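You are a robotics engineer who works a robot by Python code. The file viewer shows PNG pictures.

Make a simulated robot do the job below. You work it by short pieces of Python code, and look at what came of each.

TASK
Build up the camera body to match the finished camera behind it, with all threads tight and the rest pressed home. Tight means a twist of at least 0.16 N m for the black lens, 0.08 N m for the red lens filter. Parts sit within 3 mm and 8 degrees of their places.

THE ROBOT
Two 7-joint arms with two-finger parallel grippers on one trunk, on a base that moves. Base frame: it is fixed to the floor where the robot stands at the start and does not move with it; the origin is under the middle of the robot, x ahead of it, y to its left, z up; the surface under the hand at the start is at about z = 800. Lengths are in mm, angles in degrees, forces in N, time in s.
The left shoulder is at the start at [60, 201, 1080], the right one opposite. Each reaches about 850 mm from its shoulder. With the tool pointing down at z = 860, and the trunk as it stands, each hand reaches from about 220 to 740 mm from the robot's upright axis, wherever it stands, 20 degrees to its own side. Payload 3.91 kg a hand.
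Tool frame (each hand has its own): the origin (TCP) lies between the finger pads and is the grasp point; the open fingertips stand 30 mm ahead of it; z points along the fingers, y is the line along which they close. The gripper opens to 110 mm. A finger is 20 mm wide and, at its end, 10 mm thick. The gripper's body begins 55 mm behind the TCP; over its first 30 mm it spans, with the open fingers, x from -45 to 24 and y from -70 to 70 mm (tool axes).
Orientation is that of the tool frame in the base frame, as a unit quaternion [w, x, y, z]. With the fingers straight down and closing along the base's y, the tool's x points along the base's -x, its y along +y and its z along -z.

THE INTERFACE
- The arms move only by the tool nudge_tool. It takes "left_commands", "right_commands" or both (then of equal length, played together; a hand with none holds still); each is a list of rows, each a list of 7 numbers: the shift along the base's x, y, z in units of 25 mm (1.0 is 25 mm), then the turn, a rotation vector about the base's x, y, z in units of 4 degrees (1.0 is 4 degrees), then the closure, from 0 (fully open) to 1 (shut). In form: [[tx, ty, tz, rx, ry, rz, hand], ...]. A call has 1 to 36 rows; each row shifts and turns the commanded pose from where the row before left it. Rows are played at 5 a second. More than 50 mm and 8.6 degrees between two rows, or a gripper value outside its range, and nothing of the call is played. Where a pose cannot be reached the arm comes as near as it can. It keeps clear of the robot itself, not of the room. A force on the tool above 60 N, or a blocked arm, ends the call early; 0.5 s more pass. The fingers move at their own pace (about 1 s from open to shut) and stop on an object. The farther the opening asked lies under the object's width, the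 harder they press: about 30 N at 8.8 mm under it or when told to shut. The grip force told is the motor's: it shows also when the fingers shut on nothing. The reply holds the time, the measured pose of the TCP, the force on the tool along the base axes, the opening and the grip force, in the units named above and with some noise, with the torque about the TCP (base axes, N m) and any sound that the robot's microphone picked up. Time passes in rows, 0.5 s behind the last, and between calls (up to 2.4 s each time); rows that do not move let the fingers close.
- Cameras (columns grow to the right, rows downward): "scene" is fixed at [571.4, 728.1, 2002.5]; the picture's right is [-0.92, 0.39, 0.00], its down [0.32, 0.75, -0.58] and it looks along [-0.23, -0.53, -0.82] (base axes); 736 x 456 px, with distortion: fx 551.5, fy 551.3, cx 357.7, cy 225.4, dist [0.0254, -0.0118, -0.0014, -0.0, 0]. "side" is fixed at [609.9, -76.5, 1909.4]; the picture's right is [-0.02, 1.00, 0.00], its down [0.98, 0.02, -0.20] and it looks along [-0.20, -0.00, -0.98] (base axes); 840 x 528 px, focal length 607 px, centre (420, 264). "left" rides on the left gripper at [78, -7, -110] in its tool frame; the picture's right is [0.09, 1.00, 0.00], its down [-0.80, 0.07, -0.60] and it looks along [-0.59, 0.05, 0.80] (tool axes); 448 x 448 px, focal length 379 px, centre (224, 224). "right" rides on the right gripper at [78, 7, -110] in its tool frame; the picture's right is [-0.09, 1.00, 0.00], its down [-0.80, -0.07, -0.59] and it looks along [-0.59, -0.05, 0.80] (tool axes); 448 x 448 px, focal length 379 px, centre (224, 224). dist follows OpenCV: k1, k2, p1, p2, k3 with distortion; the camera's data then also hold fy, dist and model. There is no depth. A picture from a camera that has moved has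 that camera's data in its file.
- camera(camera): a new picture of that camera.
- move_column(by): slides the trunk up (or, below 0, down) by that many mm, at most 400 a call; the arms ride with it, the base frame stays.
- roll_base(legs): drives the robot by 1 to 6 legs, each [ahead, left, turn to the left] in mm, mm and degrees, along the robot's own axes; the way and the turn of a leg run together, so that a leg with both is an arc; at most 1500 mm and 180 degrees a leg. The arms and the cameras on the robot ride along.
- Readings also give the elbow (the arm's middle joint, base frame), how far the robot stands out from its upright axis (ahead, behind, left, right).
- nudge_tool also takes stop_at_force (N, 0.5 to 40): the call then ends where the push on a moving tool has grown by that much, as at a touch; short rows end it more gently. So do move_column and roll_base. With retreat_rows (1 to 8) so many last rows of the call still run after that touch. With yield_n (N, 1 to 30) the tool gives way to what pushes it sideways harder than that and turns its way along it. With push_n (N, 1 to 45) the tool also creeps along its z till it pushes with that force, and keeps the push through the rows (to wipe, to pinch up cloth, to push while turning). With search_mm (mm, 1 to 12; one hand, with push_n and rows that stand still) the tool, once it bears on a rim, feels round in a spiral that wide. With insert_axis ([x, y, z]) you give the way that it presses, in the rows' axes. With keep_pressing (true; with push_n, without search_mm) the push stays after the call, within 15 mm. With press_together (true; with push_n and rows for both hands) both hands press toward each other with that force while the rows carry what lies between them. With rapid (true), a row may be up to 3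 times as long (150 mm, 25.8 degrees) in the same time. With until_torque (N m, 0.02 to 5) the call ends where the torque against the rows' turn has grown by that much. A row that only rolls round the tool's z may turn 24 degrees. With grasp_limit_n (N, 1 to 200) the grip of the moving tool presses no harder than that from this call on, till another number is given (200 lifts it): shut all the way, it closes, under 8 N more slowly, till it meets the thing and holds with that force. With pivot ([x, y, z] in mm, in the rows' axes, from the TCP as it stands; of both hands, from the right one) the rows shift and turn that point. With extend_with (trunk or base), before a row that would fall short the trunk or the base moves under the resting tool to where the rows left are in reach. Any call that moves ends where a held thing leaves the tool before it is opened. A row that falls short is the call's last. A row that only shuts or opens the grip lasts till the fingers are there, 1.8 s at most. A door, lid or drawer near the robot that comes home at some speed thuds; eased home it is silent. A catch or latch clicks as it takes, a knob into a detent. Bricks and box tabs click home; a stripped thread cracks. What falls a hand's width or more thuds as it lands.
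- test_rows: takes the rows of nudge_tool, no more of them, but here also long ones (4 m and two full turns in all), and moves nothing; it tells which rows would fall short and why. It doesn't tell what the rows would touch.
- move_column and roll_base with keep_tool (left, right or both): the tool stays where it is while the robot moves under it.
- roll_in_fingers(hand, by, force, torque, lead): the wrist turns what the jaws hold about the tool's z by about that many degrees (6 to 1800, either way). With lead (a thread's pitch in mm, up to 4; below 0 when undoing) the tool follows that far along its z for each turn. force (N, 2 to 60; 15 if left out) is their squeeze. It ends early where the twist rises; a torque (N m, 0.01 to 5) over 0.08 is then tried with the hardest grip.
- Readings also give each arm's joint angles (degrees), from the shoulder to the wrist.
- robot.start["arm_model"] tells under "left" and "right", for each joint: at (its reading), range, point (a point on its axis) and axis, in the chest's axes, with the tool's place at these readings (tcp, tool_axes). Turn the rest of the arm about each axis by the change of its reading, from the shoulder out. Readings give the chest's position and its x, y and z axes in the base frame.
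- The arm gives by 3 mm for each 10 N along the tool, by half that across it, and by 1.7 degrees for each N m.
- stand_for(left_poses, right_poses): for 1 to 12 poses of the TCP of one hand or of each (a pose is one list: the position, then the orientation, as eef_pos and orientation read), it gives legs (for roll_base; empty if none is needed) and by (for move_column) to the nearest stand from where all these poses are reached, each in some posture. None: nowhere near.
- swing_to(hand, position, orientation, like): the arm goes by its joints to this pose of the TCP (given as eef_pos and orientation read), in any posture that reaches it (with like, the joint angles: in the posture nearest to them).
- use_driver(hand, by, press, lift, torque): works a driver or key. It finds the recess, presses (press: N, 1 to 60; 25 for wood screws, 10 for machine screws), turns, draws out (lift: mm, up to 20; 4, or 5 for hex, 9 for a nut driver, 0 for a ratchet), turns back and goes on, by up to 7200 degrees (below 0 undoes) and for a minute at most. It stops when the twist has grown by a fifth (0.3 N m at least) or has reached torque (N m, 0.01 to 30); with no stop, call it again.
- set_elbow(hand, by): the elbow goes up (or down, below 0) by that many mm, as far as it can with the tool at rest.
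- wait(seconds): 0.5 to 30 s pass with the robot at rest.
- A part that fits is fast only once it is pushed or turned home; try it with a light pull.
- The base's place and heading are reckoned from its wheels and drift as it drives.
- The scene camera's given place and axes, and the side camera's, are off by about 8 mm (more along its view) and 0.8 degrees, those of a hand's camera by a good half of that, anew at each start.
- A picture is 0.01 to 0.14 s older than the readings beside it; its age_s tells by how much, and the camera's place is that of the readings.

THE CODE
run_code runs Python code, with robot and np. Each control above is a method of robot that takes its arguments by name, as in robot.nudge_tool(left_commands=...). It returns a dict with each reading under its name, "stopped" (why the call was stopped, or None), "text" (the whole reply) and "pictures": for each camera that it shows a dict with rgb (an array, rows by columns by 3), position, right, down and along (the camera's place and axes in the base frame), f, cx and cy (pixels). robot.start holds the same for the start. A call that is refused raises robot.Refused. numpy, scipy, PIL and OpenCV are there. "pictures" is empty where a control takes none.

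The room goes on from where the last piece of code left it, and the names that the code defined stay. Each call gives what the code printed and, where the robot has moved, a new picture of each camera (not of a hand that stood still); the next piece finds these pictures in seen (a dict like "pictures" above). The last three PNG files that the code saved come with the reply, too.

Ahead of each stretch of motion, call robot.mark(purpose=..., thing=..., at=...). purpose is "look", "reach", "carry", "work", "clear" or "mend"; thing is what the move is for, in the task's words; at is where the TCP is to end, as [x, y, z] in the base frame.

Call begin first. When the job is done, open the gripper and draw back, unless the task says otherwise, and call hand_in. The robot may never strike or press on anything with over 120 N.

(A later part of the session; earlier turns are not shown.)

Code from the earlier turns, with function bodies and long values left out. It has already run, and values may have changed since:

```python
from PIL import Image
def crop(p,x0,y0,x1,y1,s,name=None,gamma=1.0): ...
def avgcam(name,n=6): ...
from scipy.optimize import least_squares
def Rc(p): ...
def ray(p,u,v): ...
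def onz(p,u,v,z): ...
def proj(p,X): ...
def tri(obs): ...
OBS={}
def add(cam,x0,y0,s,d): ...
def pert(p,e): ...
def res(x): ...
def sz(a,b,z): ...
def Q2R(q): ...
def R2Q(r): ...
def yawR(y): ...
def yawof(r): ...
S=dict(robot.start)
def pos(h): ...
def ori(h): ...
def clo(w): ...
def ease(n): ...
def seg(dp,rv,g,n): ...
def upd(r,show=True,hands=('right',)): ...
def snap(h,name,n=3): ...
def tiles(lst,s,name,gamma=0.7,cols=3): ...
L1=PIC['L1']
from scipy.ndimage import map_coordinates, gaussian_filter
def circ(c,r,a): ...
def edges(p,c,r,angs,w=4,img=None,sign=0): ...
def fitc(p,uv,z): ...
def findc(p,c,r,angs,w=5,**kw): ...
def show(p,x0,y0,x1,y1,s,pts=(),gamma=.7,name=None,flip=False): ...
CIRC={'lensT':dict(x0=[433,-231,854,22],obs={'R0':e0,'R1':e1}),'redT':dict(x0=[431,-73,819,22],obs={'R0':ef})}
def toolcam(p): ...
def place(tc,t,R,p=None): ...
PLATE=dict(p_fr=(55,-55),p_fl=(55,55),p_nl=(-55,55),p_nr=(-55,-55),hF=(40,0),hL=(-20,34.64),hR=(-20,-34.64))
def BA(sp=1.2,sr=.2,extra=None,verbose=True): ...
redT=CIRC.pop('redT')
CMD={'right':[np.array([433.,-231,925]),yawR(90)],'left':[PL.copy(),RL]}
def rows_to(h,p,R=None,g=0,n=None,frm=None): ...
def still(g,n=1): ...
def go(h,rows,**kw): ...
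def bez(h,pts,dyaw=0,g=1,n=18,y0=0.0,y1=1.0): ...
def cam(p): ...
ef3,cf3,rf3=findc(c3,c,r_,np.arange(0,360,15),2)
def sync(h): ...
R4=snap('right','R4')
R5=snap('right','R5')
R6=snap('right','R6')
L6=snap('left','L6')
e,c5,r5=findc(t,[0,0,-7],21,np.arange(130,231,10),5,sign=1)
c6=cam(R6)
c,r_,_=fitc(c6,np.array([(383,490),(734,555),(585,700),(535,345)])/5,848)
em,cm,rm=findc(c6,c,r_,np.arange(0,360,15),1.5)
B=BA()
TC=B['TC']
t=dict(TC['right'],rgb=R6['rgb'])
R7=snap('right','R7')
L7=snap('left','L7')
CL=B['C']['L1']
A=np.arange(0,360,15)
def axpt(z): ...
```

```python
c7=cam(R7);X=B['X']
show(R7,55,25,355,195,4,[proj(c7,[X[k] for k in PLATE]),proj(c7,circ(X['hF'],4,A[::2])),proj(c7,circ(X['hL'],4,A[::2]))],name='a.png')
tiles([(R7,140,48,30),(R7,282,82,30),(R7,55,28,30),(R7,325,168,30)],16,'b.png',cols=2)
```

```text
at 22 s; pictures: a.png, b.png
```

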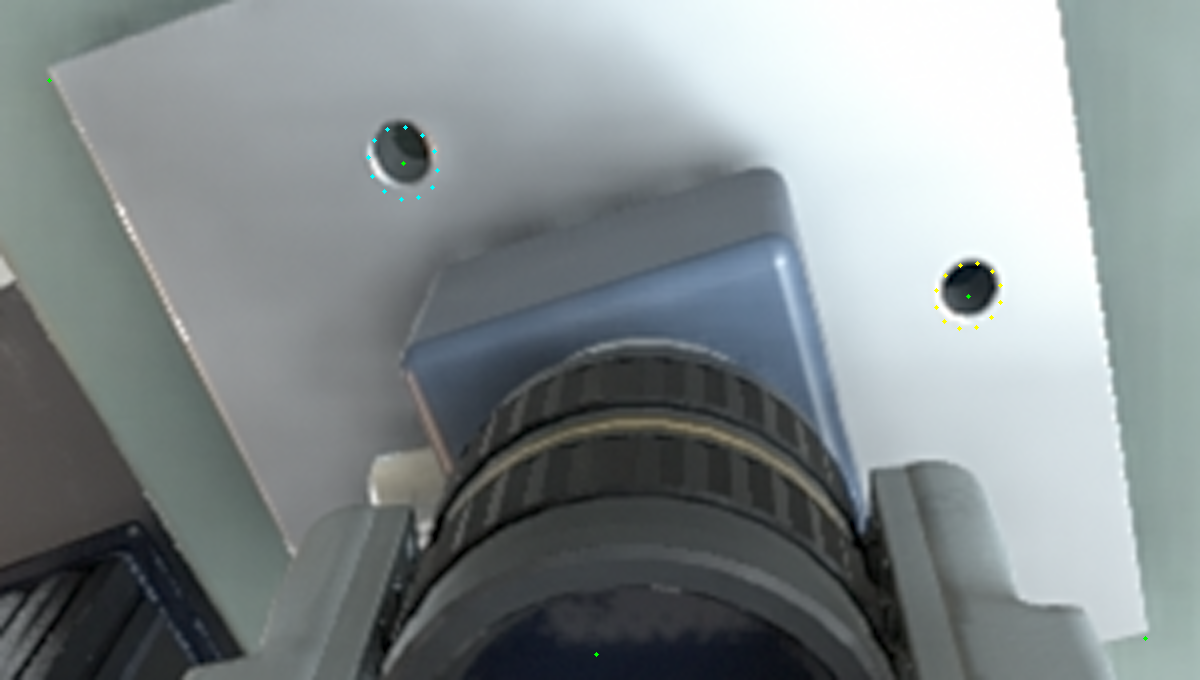

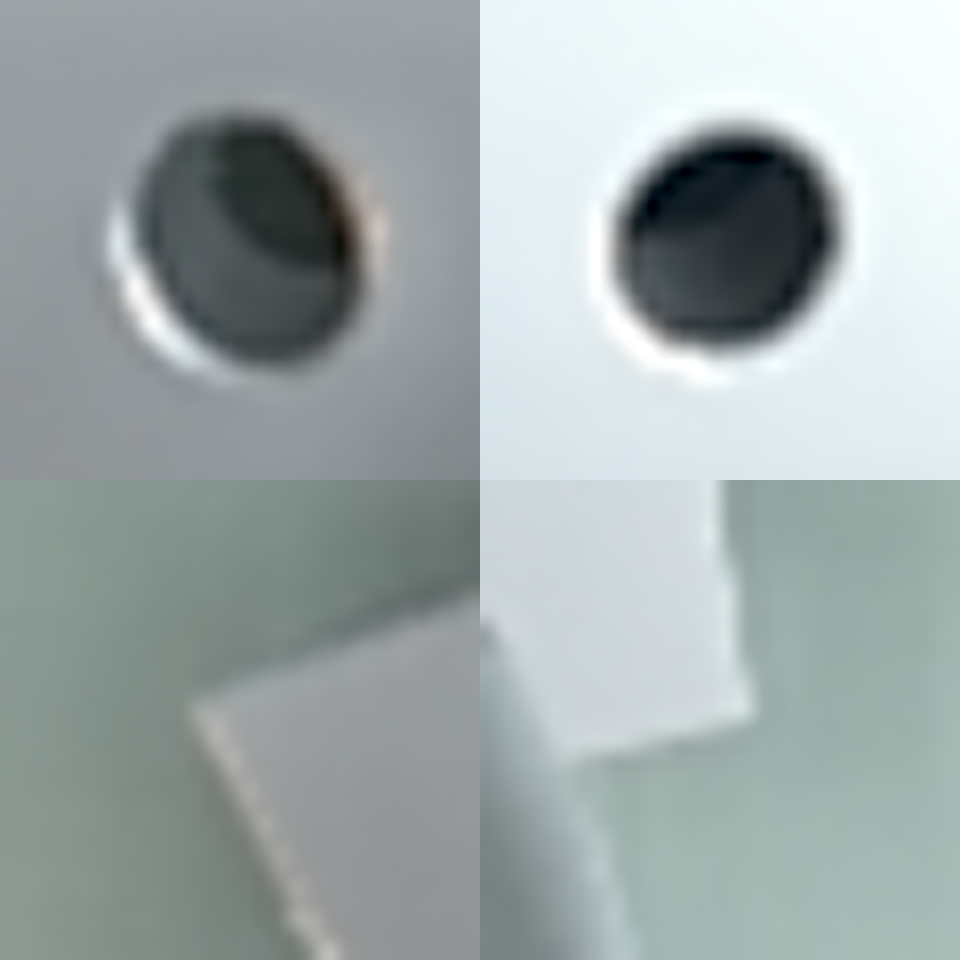

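```python
OBS['hL']['R7']=(140+248/16,48+243/16);OBS['hF']['R7']=(282+245/16,82+245/16);OBS['p_nl']['R7']=(55+190/16,28+228/16);OBS['p_fr']['R7']=(325+275/16,168+237/16);OBS['p_fr']['R6']=(40+877/4,161/4)
B=BA(verbose=False); TC=B['TC']; print(B['pl'],B['D']['R7'],B['E']['right'])
m=np.r_[B['pl'][:2],847.3]-B['D']['R7'][:3]; d=(m-axpt(42))[:2]; print(m,d)
robot.mark(purpose='carry',thing='black lens',at=[275,261,888])
go('right',rows_to('right',CMD['right'][0]+[d[0]*.7,d[1]*.8,-2],None,1,1)+[[0,0,-1.25/25,0,0,0,1]]*8,stop_at_force=4)
L8=snap('left','L8');CL=B['C']['L1']
show(L8,160,90,280,220,9,[proj(CL,circ(B['X']['mount'],17,A))],.55,'a.png',flip=True);
```

```text
[274.91443702 261.55447876 810.76457889  -2.8800258    0.9900011
   0.99280388] [-0.11167139 -0.74348181  0.07094922  0.00236132  0.06168311  0.03733224] [ 3.14821153  1.77078298 11.77921072 -0.32081216  0.18519602  0.31771803]
[275.02610841 262.29796057 847.22905078] [-0.38099892 -0.8475908 ]
t 23.4 stopped stopped in row 4 (right hand): the force on the tool changed by as much as was asked; the commanded pose now lies on the row's line, as far along as the tool got chest [1.9, 3.0, 1080.1]
  right [274.4 260.4 891.7] yaw -105.3 lean [0. 0.] F [0.1, -2.0, -0.5] T [0.04, -0.16, -0.03] w 42.3 g 29.5 q [-37.9, 79.9, 45.1, 77.5, -61.0, 69.7, -154.8]
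  > right joints allow a turn about the tool's z of: [360.0, -20.0]
  > stopped in row 4 (right hand): the force on the tool changed by as much as was asked; the commanded pose now lies on the row's line, as far along as the tool got
at 23 s; pictures: scene, side, a.png
```

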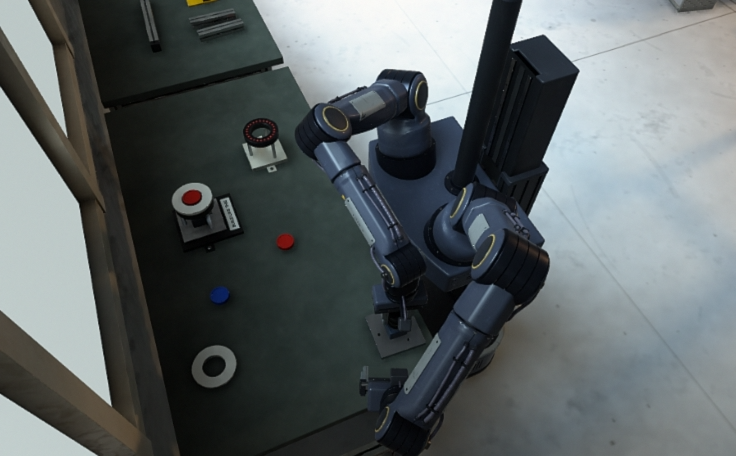

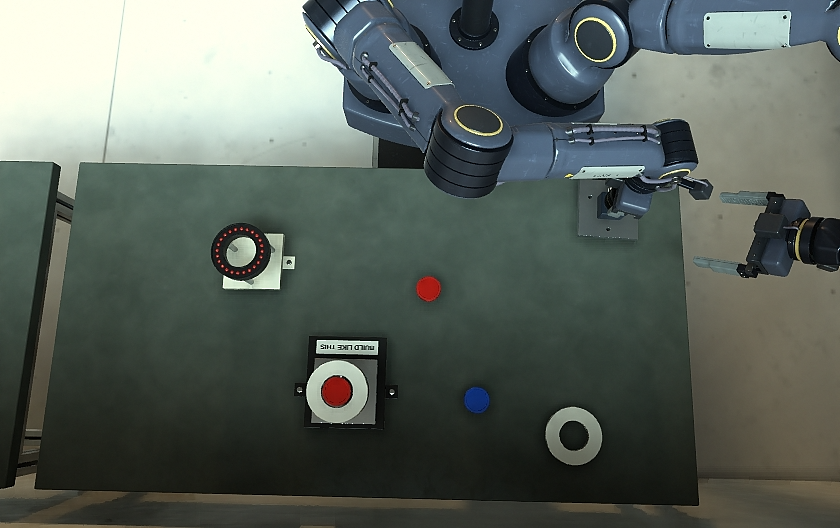

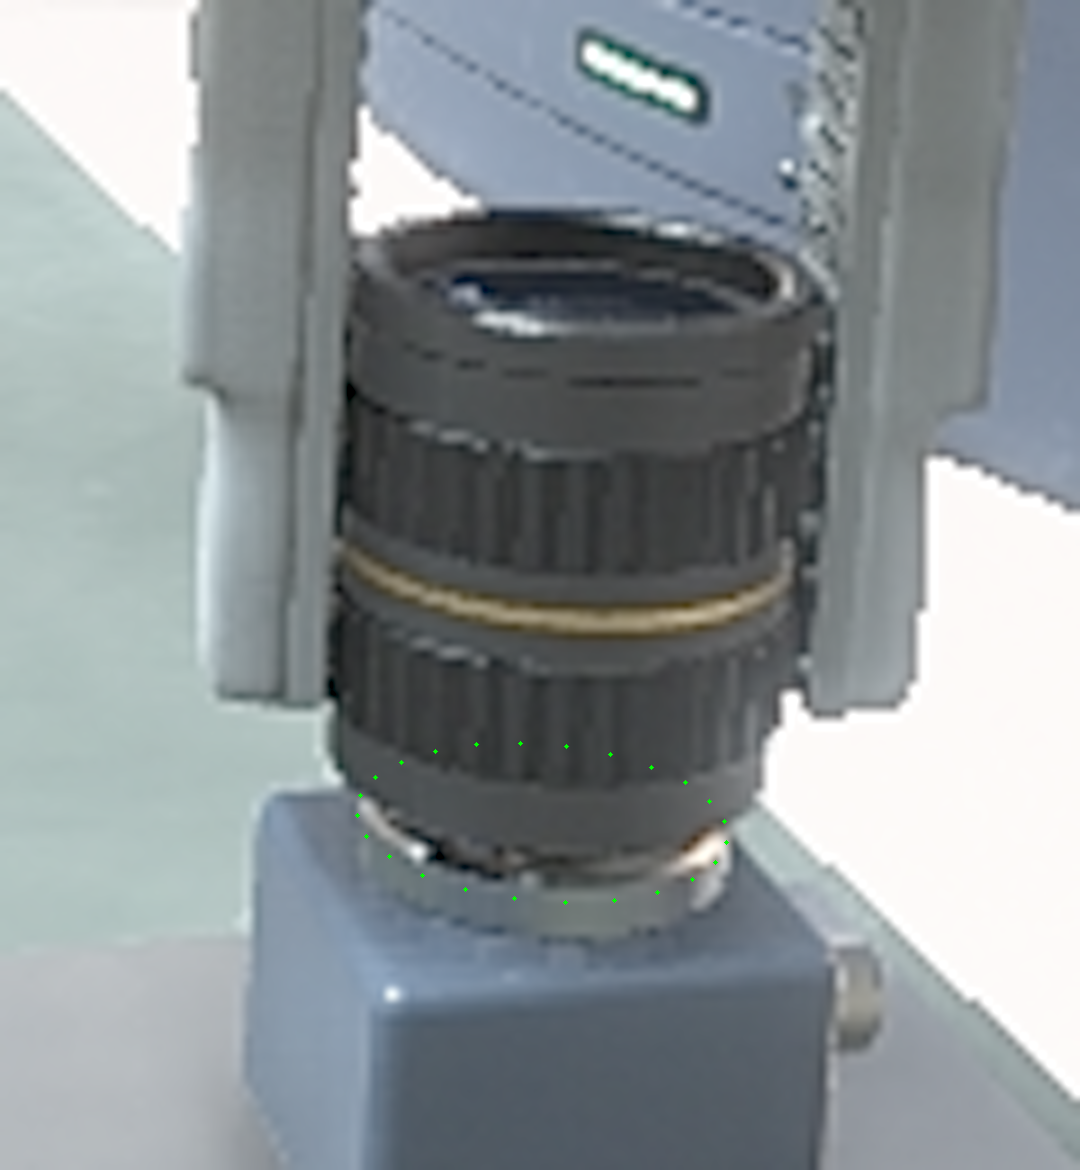

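```python
def roll(deg,n,g=1): return [[0,0,0,0,0,-deg/n/4,g]]*n
print(robot.test_rows(right_commands=roll(315,21))['text'])
robot.mark(purpose='work',thing='black lens',at=[274.6,260.8,888])
go('right',roll(120,10),push_n=6,until_torque=0.12)
L9=snap('left','L9');R9=snap('right','R9')
a=show(L9,125,15,305,215,5,[proj(CL,circ(B['X']['mount'],17,A)),proj(CL,[B['X'][k] for k in PLATE])],.55,'a.png',flip=True);
```

```text
every row is in reach
t 25.9 stopped None chest [1.8, 3.3, 1080.1]
  right [273.7 264.  891.5] yaw 135.1 lean [0.04 0.11] F [1.4, 2.5, 2.9] T [-0.1, 0.0, -0.01] w 42.3 g 29.6 q [-49.2, 72.5, 24.6, 77.2, -39.7, 58.7, -45.3]
  > right joints allow a turn about the tool's z of: [270.0, -140.0]
at 26 s; pictures: scene, right, side, a.png
```

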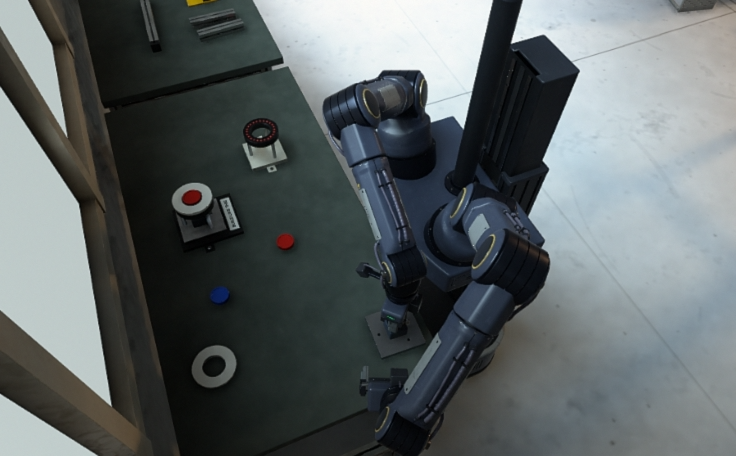

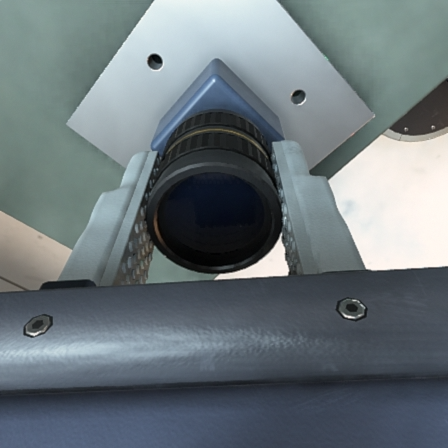

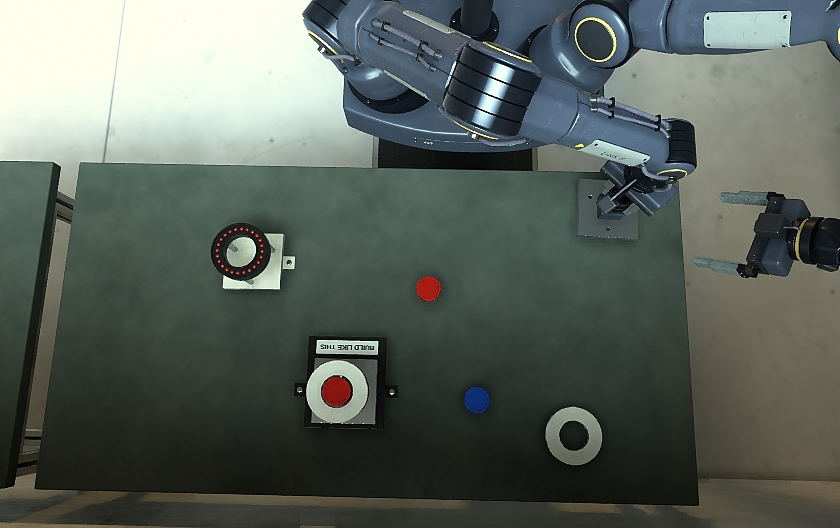

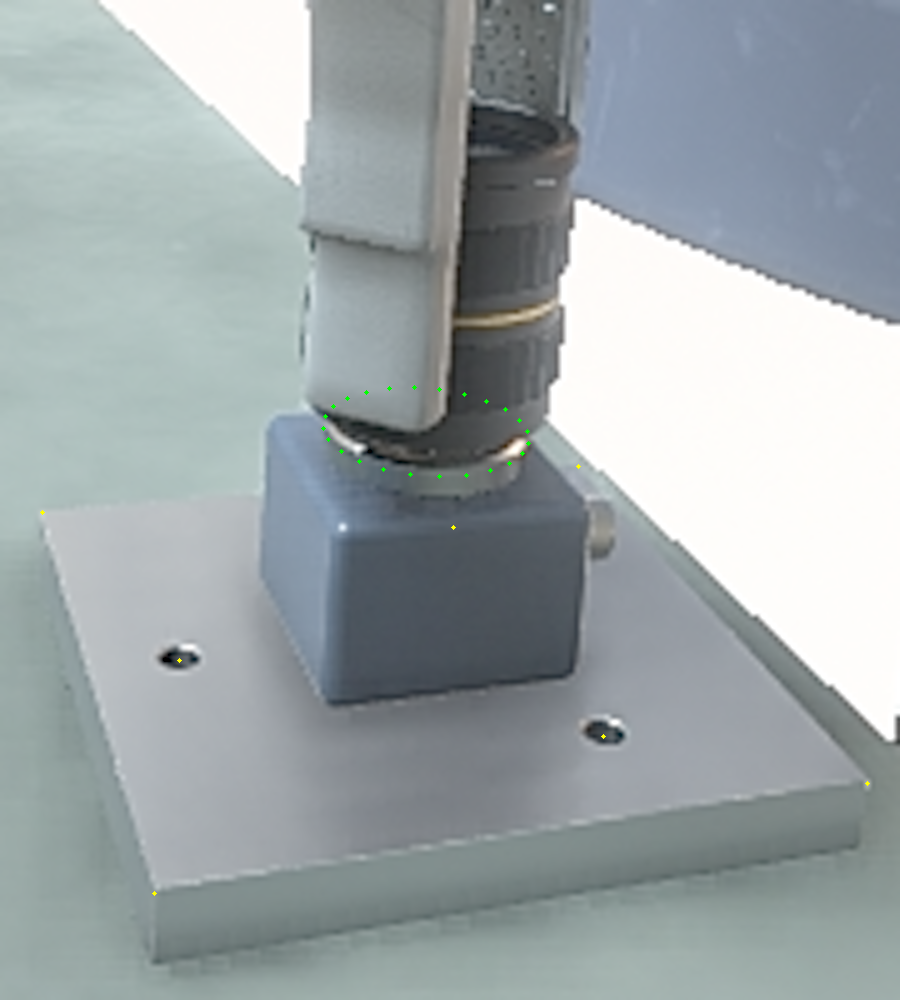

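```python
go('right',roll(200,12),push_n=6,until_torque=0.12)
L10=snap('left','L10');R10=snap('right','R10')
def gold(p):
    im=p['rgb']; y=im[...,0]-im[...,2]
    out=[]
    for u in (200,205,210,215,220,225):
        col=y[135:165,u-1:u+2].mean(1); k=np.argmax(col); w=np.clip(col[max(k-2,0):k+3]-np.median(col),0,None); out.append(135+max(k-2,0)+(w*np.arange(len(w))).sum()/w.sum())
    return np.round(out,2)
for p in (L7,L8,L9,L10): print(gold(p))
Image.fromarray(np.hstack([show(p,175,100,260,215,7,[],.55,flip=True) for p in (L8,L10)])).save('a.png')
```

```text
t 28.8 stopped None chest [1.4, 3.1, 1080.2]
  right [273.8 260.8 890.4] yaw -65.3 lean [-0.1   0.06] F [-0.1, -1.6, 4.1] T [-0.01, -0.02, 0.03] w 42.1 g 29.7 q [-76.1, 71.3, -19.4, 77.4, 13.4, 52.0, 121.7]
  > right joints allow a turn about the tool's z of: [70.0, -340.0]
[153.31 152.4  152.12 152.09 152.34 153.12]
[151.63 150.81 150.34 150.37 150.93 151.68]
[151.26 150.36 150.11 155.15 162.71 163.07]
[150.14 149.61 149.26 149.4  150.04 150.81]
at 29 s; pictures: scene, right, side, a.png
```

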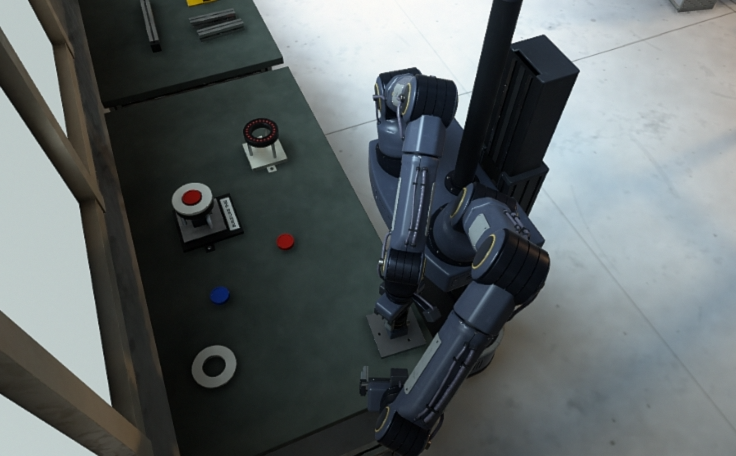

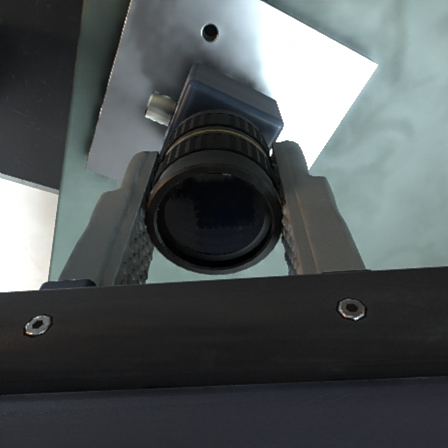

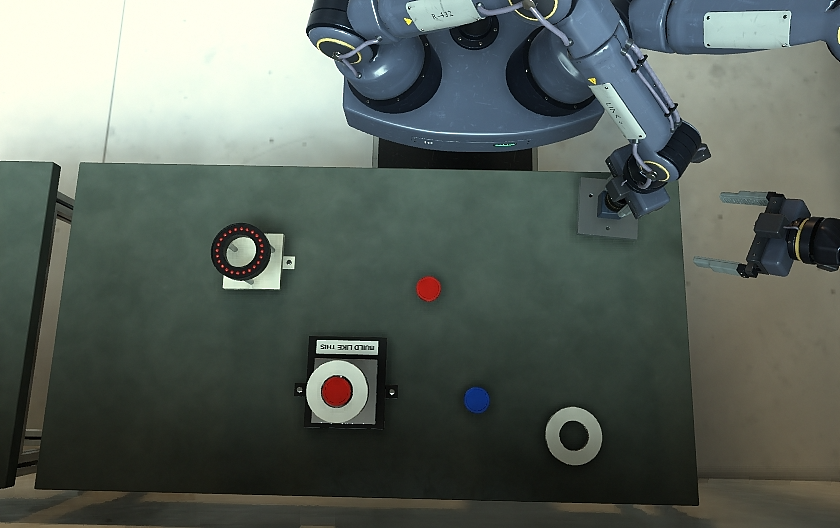

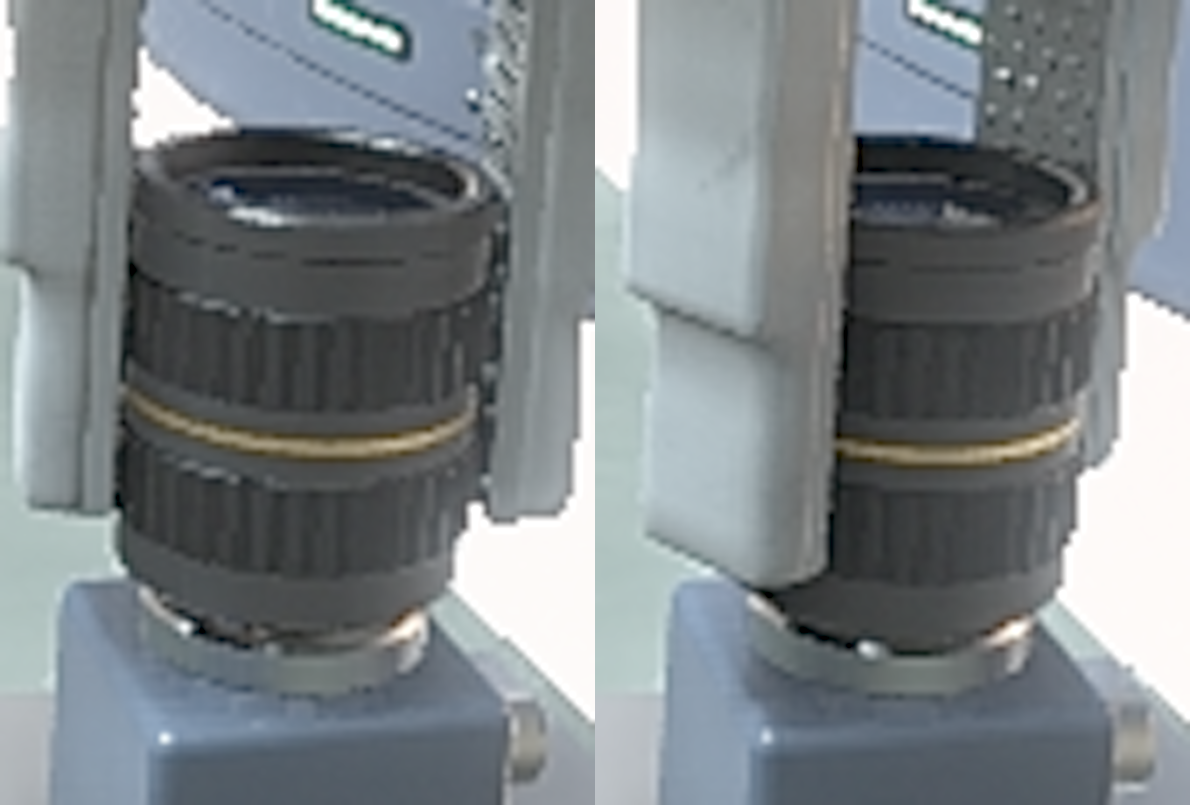

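```python
def goldpts(p):
    im=gaussian_filter(p['rgb'],(0.7,1.5,0)); y=im[...,0]-im[...,2]; out=[]
    for u in range(176,250,4):
        v0=int(128+((u-213)/38)**2*15); col=y[v0-12:v0+13,u]; k=int(np.clip(np.argmax(col),3,21)); w=np.clip(col[k-3:k+4]-np.median(col),0,None)+1e-6
        out.append((u+.5,v0-12+k-3+(w*np.arange(7)).sum()/w.sum()+.5))
    return np.array(out)
def lensoff(p,z=14.0,r=20.2):
    Y=np.array([onz(TC['right'],u,v,z) for u,v in goldpts(p)])[:,:2]
    s=least_squares(lambda x:np.linalg.norm(Y-x,axis=1)-r,[0,0],loss='soft_l1',f_scale=.1); return s.x.round(2),round(np.median(abs(s.fun)),2)
for p in (R4,R7,R9,R10): print(lensoff(p),fitc(TC['right'],goldpts(p),14))
robot.mark(purpose='work',thing='black lens',at=[274.6,260,889])
go('right',still(clo(58),1)+roll(-312,13,clo(58)))
R11=snap('right','R11');L11=snap('left','L11');print(lensoff(R11),gold(L11))
a=show(L11,125,15,305,215,5,[proj(CL,circ(B['X']['mount'],17,A)),proj(CL,[B['X'][k] for k in PLATE])],.55,'a.png',flip=True);
```

```text
(array([2.57, 0.29]), np.float64(0.03)) (array([ 3.25460542,  0.3007721 , 14.        ]), np.float64(19.552036089565956), np.float64(0.01953231497094876))
(array([2.17, 0.25]), np.float64(0.05)) (array([ 2.9203144 ,  0.26536746, 14.        ]), np.float64(19.490723228892428), np.float64(0.02126236282562388))
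(array([2.55, 0.32]), np.float64(0.02)) (array([ 3.20751523,  0.33837285, 14.        ]), np.float64(19.57842264299216), np.float64(0.025418921358028257))
(array([2.35, 0.25]), np.float64(0.03)) (array([ 2.53308702,  0.25765187, 14.        ]), np.float64(20.02698671123594), np.float64(0.023430979220339765))
t 32.6 stopped None chest [2.1, 1.1, 1079.5]
  right [273.3 261.4 888.9] yaw -112.8 lean [ 0.09 -0.35] F [-0.1, 0.6, 0.3] T [-0.02, 0.01, 0.0] w 58.0 g 0.0 q [-39.4, 79.1, 42.3, 77.2, -58.5, 68.1, -148.0]
  > right joints allow a turn about the tool's z of: [360.0, -30.0]
(array([ 1.36, -0.46]), np.float64(0.01)) [150.22 149.69 149.35 149.69 150.12 151.03]
at 33 s; pictures: scene, right, side, a.png
```

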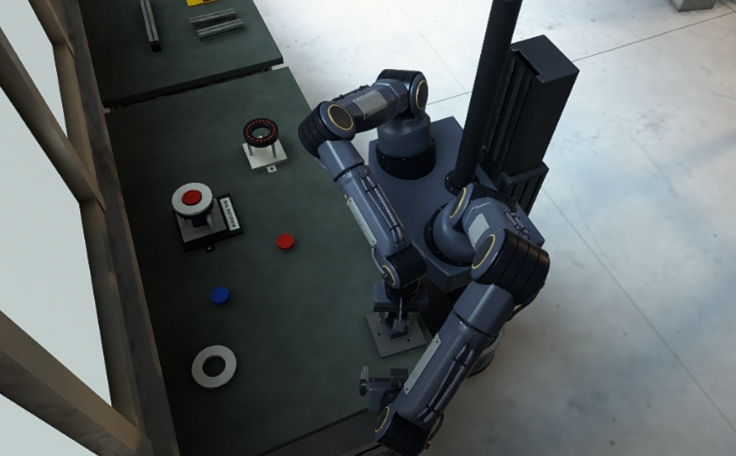

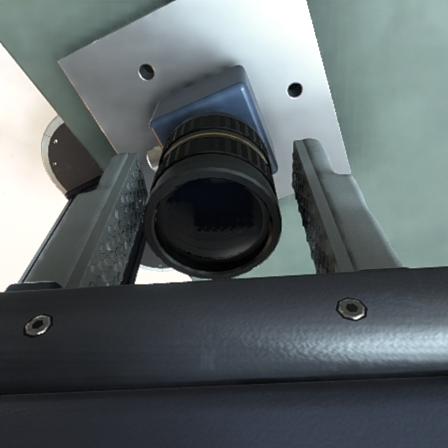

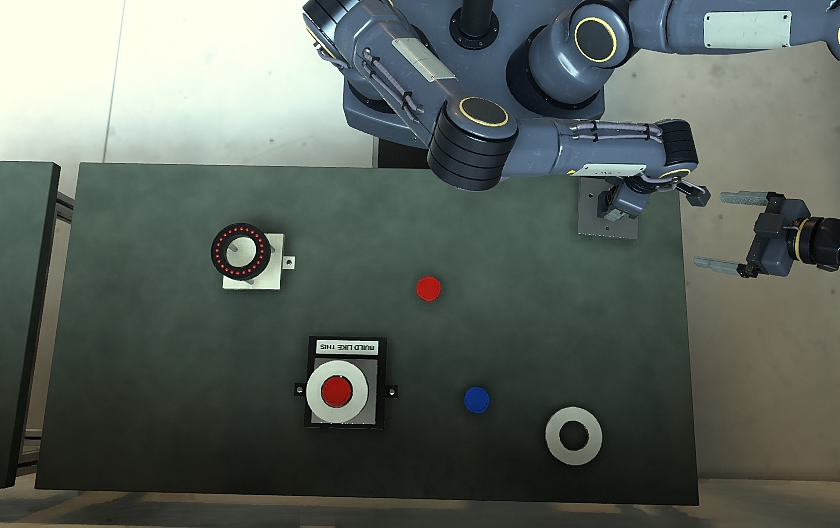

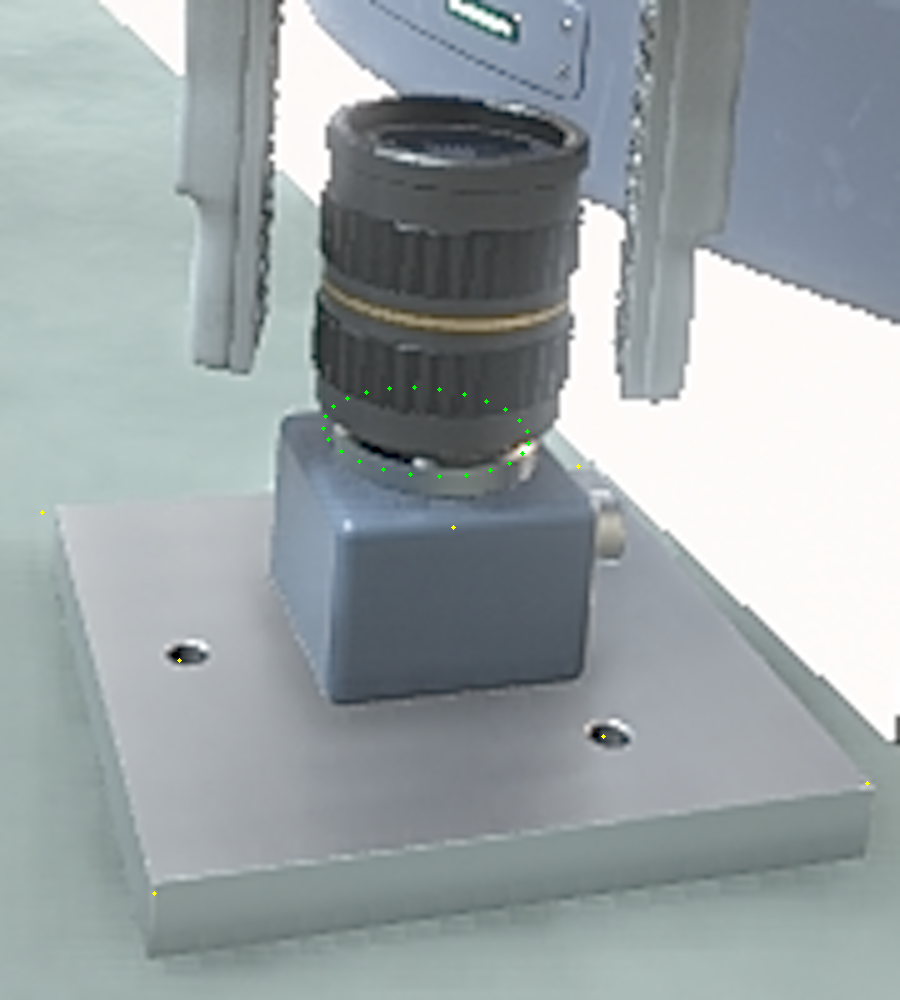

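```python
go('right',[[0,0,1.5/25,0,0,0,clo(50)]]+still(1,1))
go('right',roll(300,18),push_n=7,until_torque=0.12)
L12=snap('left','L12');print(gold(L12))
a=show(L12,125,15,305,215,5,[proj(CL,circ(B['X']['mount'],17,A)),proj(CL,[B['X'][k] for k in PLATE])],.55,'a.png',flip=True);
```

```text
t 34.0 stopped None chest [2.0, 1.3, 1079.5]
  right [273.1 261.4 891.7] yaw -113.0 lean [0.1  0.06] F [0.1, 3.1, 1.9] T [-0.01, -0.04, -0.04] w 42.4 g 29.6 q [-39.3, 78.8, 42.4, 77.5, -58.5, 67.8, -148.0]
  > right joints allow a turn about the tool's z of: [360.0, -30.0]
t 38.2 stopped None chest [1.6, 1.0, 1079.5]
  right [274.9 261.6 890.5] yaw -53.1 lean [-0.    0.26] F [0.3, -0.5, 7.5] T [-0.03, 0.09, 0.02] w 42.4 g 29.6 q [-75.3, 71.2, -18.3, 77.5, 12.3, 51.5, 110.2]
  > right joints allow a turn about the tool's z of: [80.0, -330.0]
[149.81 149.03 148.78 148.88 149.04 135.96]
at 38 s; pictures: scene, right, side, a.png
```

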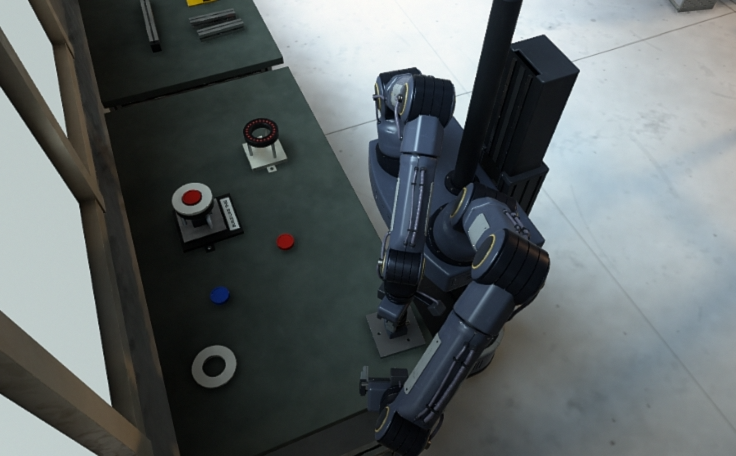

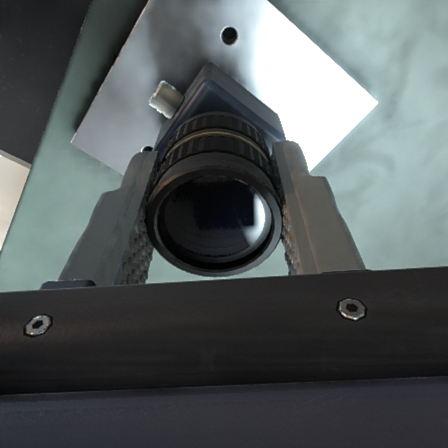

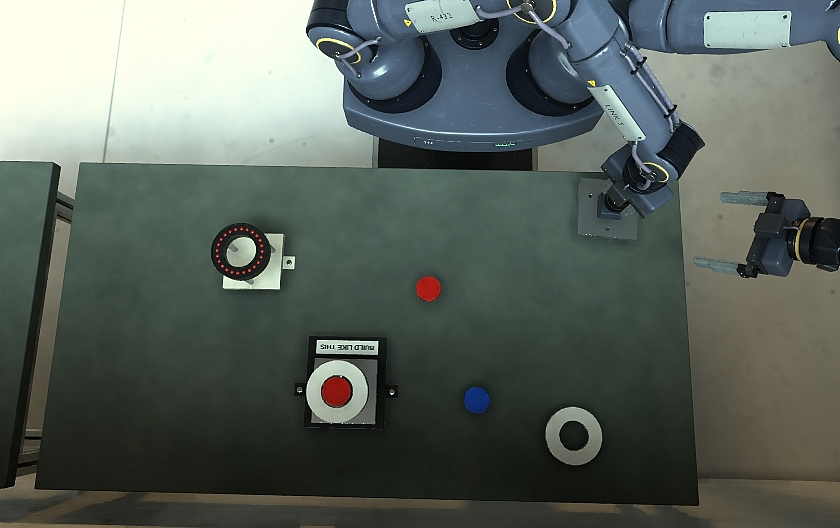

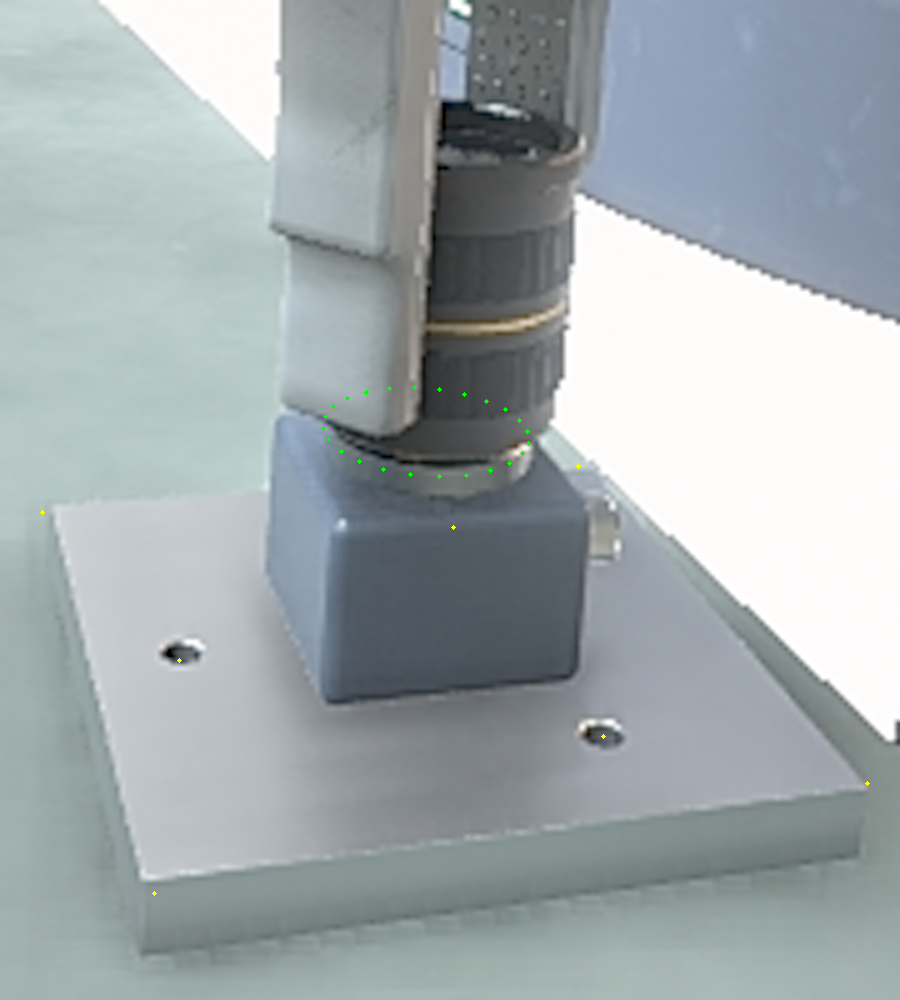

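```python
def blob(p,uv,w=9,sig=1.5):
    g=gaussian_filter(p['rgb'].mean(2),sig); u,v=np.round(uv).astype(int)
    sub=g[max(v-w,0):v+w+1,max(u-w,0):u+w+1]; j,i=np.unravel_index(np.argmin(sub),sub.shape); u=max(u-w,0)+i; v=max(v-w,0)+j
    s=p['rgb'].mean(2)[v-6:v+7,u-7:u+8]; bg=np.median(s); wt=np.clip(0.75*bg-s,0,None); yy,xx=np.mgrid[v-6:v+7,u-7:u+8]
    return np.array([(wt*xx).sum(),(wt*yy).sum()])/(wt.sum()+1e-6)+.5
BL0={k:blob(L1,np.array(OBS[k]['L1'])) for k in('hF','hL')}; BLast=dict(BL0)
def platepose(p):
    H={}
    for k in BL0:
        BLast[k]=blob(p,BLast[k]); H[k]=B['X'][k]+onz(CL,*BLast[k],810.7)-onz(CL,*BL0[k],810.7)
    d=H['hL']-H['hF']; th=np.degrees(np.arctan2(d[1],d[0]))-150
    c=(H['hL']+H['hF'])[:2]/2-20*np.array([np.cos(np.radians(th+60)),np.sin(np.radians(th+60))])
    return c.round(1),round(th,1),round(np.linalg.norm(d),1)
for p in (L1,L9,L11,L12): print(platepose(p))
th=platepose(L12)[1]
for i in range(2):
    go('right',still(clo(58),1)+[[0,0,2/25/13,0,0,300/13/4,clo(58)]]*13+still(1,1))
    go('right',roll(300,20),push_n=8,until_torque=0.1)
    L13=snap('left','L13');pp=platepose(L13);print(gold(L13),pp)
    if S['stopped'] or abs(pp[1]-th)>4 or abs(pp[2]-69)>3: break
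    th=pp[1]
a=show(L13,125,15,305,215,5,[proj(CL,[B['X'][k] for k in PLATE])],.55,'a.png',flip=True);
```

```text
(array([274.8, 261.4]), np.float64(-2.9), np.float64(68.8))
(array([274.4, 260.9]), np.float64(-2.8), np.float64(68.8))
(array([273.1, 261.3]), np.float64(-4.4), np.float64(68.7))
(array([273.9, 260.8]), np.float64(-4.8), np.float64(68.8))
t 43.1 stopped None chest [2.2, 0.9, 1079.5]
  right [273.9 261.2 889.5] yaw -113.0 lean [-0.06  0.1 ] F [0.9, -1.4, -0.4] T [0.02, -0.03, 0.0] w 42.1 g 30.0 q [-40.2, 78.2, 40.4, 77.5, -56.6, 66.5, -148.9]
  > right joints allow a turn about the tool's z of: [360.0, -30.0]
t 47.6 stopped None chest [1.6, 0.8, 1079.6]
  right [274.8 262.  887.7] yaw -52.8 lean [0.1  0.21] F [2.5, -1.4, 8.1] T [0.0, 0.18, 0.03] w 42.1 g 29.7 q [-76.7, 72.0, -20.6, 77.4, 15.3, 51.7, 108.2]
  > right joints allow a turn about the tool's z of: [80.0, -330.0]
[148.94 148.1  147.88 147.89 148.24 163.1 ] (array([274.2, 260.8]), np.float64(-4.8), np.float64(68.4))
t 52.4 stopped None chest [2.0, 1.1, 1079.5]
  right [273.9 260.9 886.5] yaw -113.0 lean [0.19 0.13] F [-0.3, 0.5, 0.6] T [-0.02, -0.03, 0.01] w 41.9 g 29.5 q [-40.8, 77.8, 39.1, 77.7, -55.8, 65.5, -149.1]
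  > right joints allow a turn about the tool's z of: [360.0, -30.0]
t 56.9 stopped None chest [2.5, 2.7, 1079.5]
  right [274.3 262.3 885.5] yaw -53.1 lean [-0.21  0.36] F [0.1, -1.7, 8.6] T [0.02, 0.05, 0.03] w 41.9 g 29.5 q [-77.2, 72.4, -21.7, 77.4, 17.0, 51.6, 107.1]
  > right joints allow a turn about the tool's z of: [80.0, -330.0]
[147.99 147.09 146.82 146.91 147.1  162.54] (array([279.2, 249.1]), np.float64(10.3), np.float64(59.0))
at 57 s; pictures: scene, right, side, a.png
```

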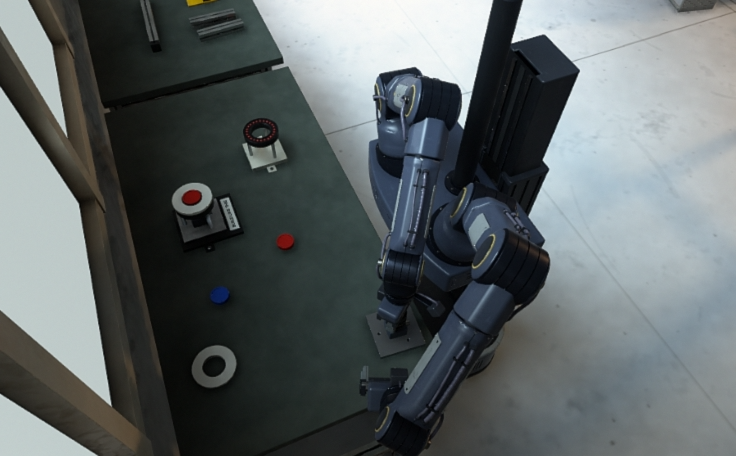

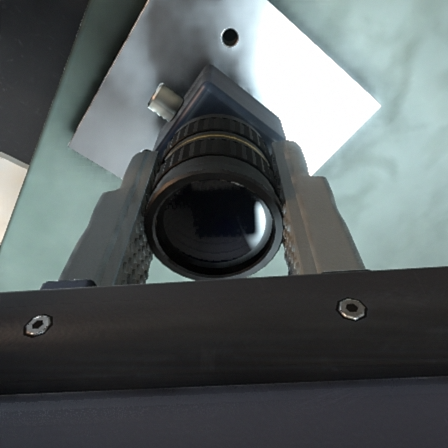

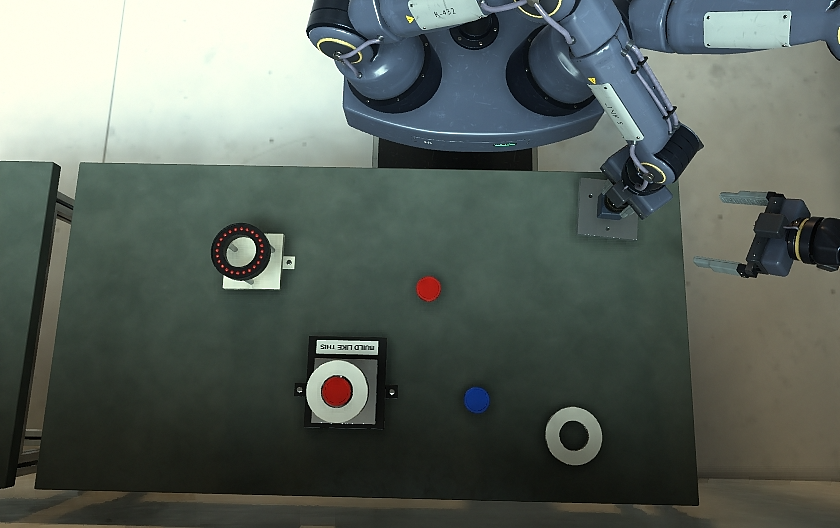

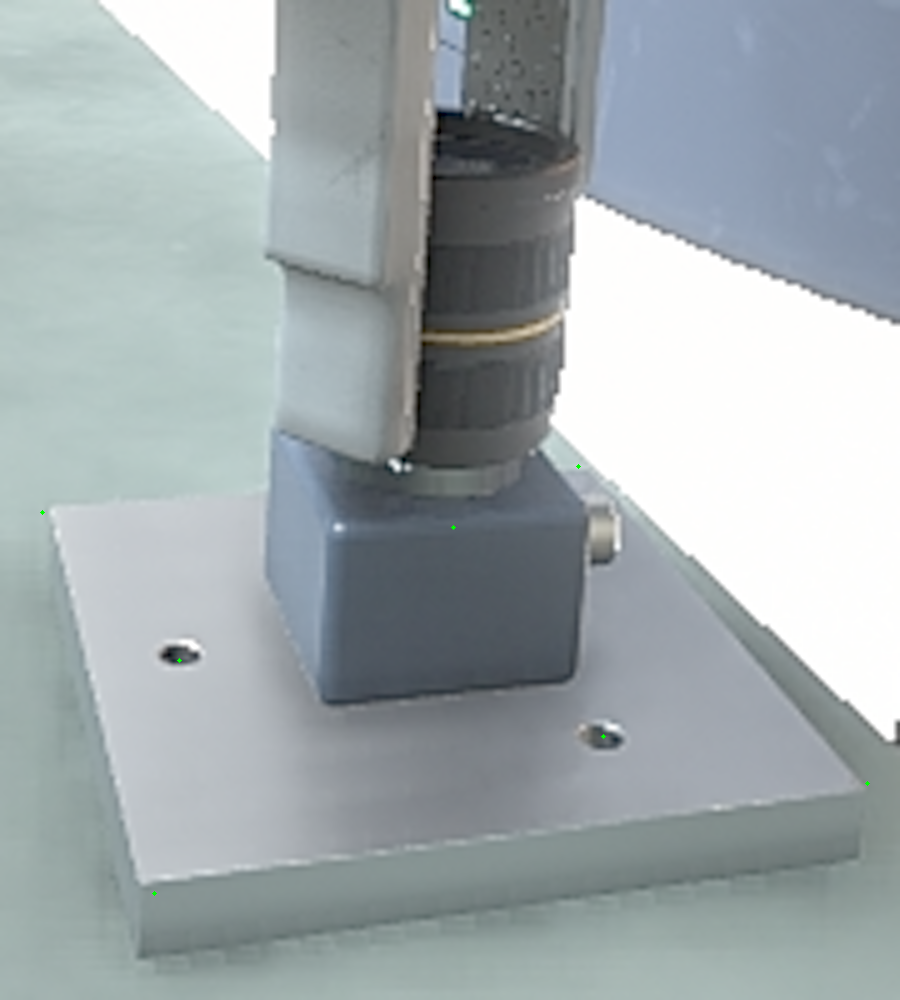

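```python
BLast=dict(BL0)
def platepose(p):
    H={}
    for k in BL0:
        BLast[k]=blob(p,BLast[k],5); H[k]=XP0[k]+onz(CL,*BLast[k],810.7)-onz(CL,*BL0[k],810.7)
    d=H['hL']-H['hF']; th=np.degrees(np.arctan2(d[1],d[0]))-150
    c=(H['hL']+H['hF'])[:2]/2-20*np.array([np.cos(np.radians(th+60)),np.sin(np.radians(th+60))])
    return c.round(1),float(round(th,1)),float(round(np.linalg.norm(d),1))
XP0=dict(B['X'])
th=platepose(L13)[1];print(th)
for i in range(2):
    go('right',still(clo(58),1)+[[0,0,(6 if i==0 else 3.5)/25/13,0,0,300/13/4,clo(58)]]*13+still(1,1))
    go('right',roll(300,28),push_n=8,until_torque=0.1)
    L14=snap('left','L14');pp=platepose(L14);print(gold(L14),pp)
    if S['stopped'] or abs(pp[1]-th)>4 or abs(pp[2]-69)>3: break
    th=pp[1]
a=show(L14,125,15,305,215,5,[proj(CL,[B['X'][k] for k in PLATE])],.55,'a.png',flip=True);
```

```text
-4.9
t 61.7 stopped None chest [2.8, 2.8, 1079.5]
  right [273.7 261.7 887.7] yaw -113.0 lean [0.1  0.06] F [-1.9, -0.9, 2.3] T [0.0, -0.05, -0.02] w 42.0 g 29.7 q [-41.1, 77.5, 38.7, 77.4, -54.9, 65.5, -149.6]
  > right joints allow a turn about the tool's z of: [360.0, -30.0]
t 66.3 stopped stopped in row 21 (right hand): the torque grew by the amount asked; the commanded pose is now the measured one chest [2.9, 2.9, 1079.3]
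  right [275.9 262.7 888.5] yaw 45.9 lean [-0.11 -0.04] F [0.4, -0.4, 0.9] T [0.03, 0.01, -0.04] w 41.1 g 28.6 q [-64.5, 70.0, -0.7, 76.9, -10.1, 51.8, 25.8]
  > right joints allow a turn about the tool's z of: [180.0, -230.0]
  > stopped in row 21 (right hand): the torque grew by the amount asked; the commanded pose is now the measured one
[147.74 146.75 146.26 146.31 146.79 147.37] (array([274.5, 261. ]), -2.2, 68.8)
at 66 s; pictures: scene, right, side, a.png
```

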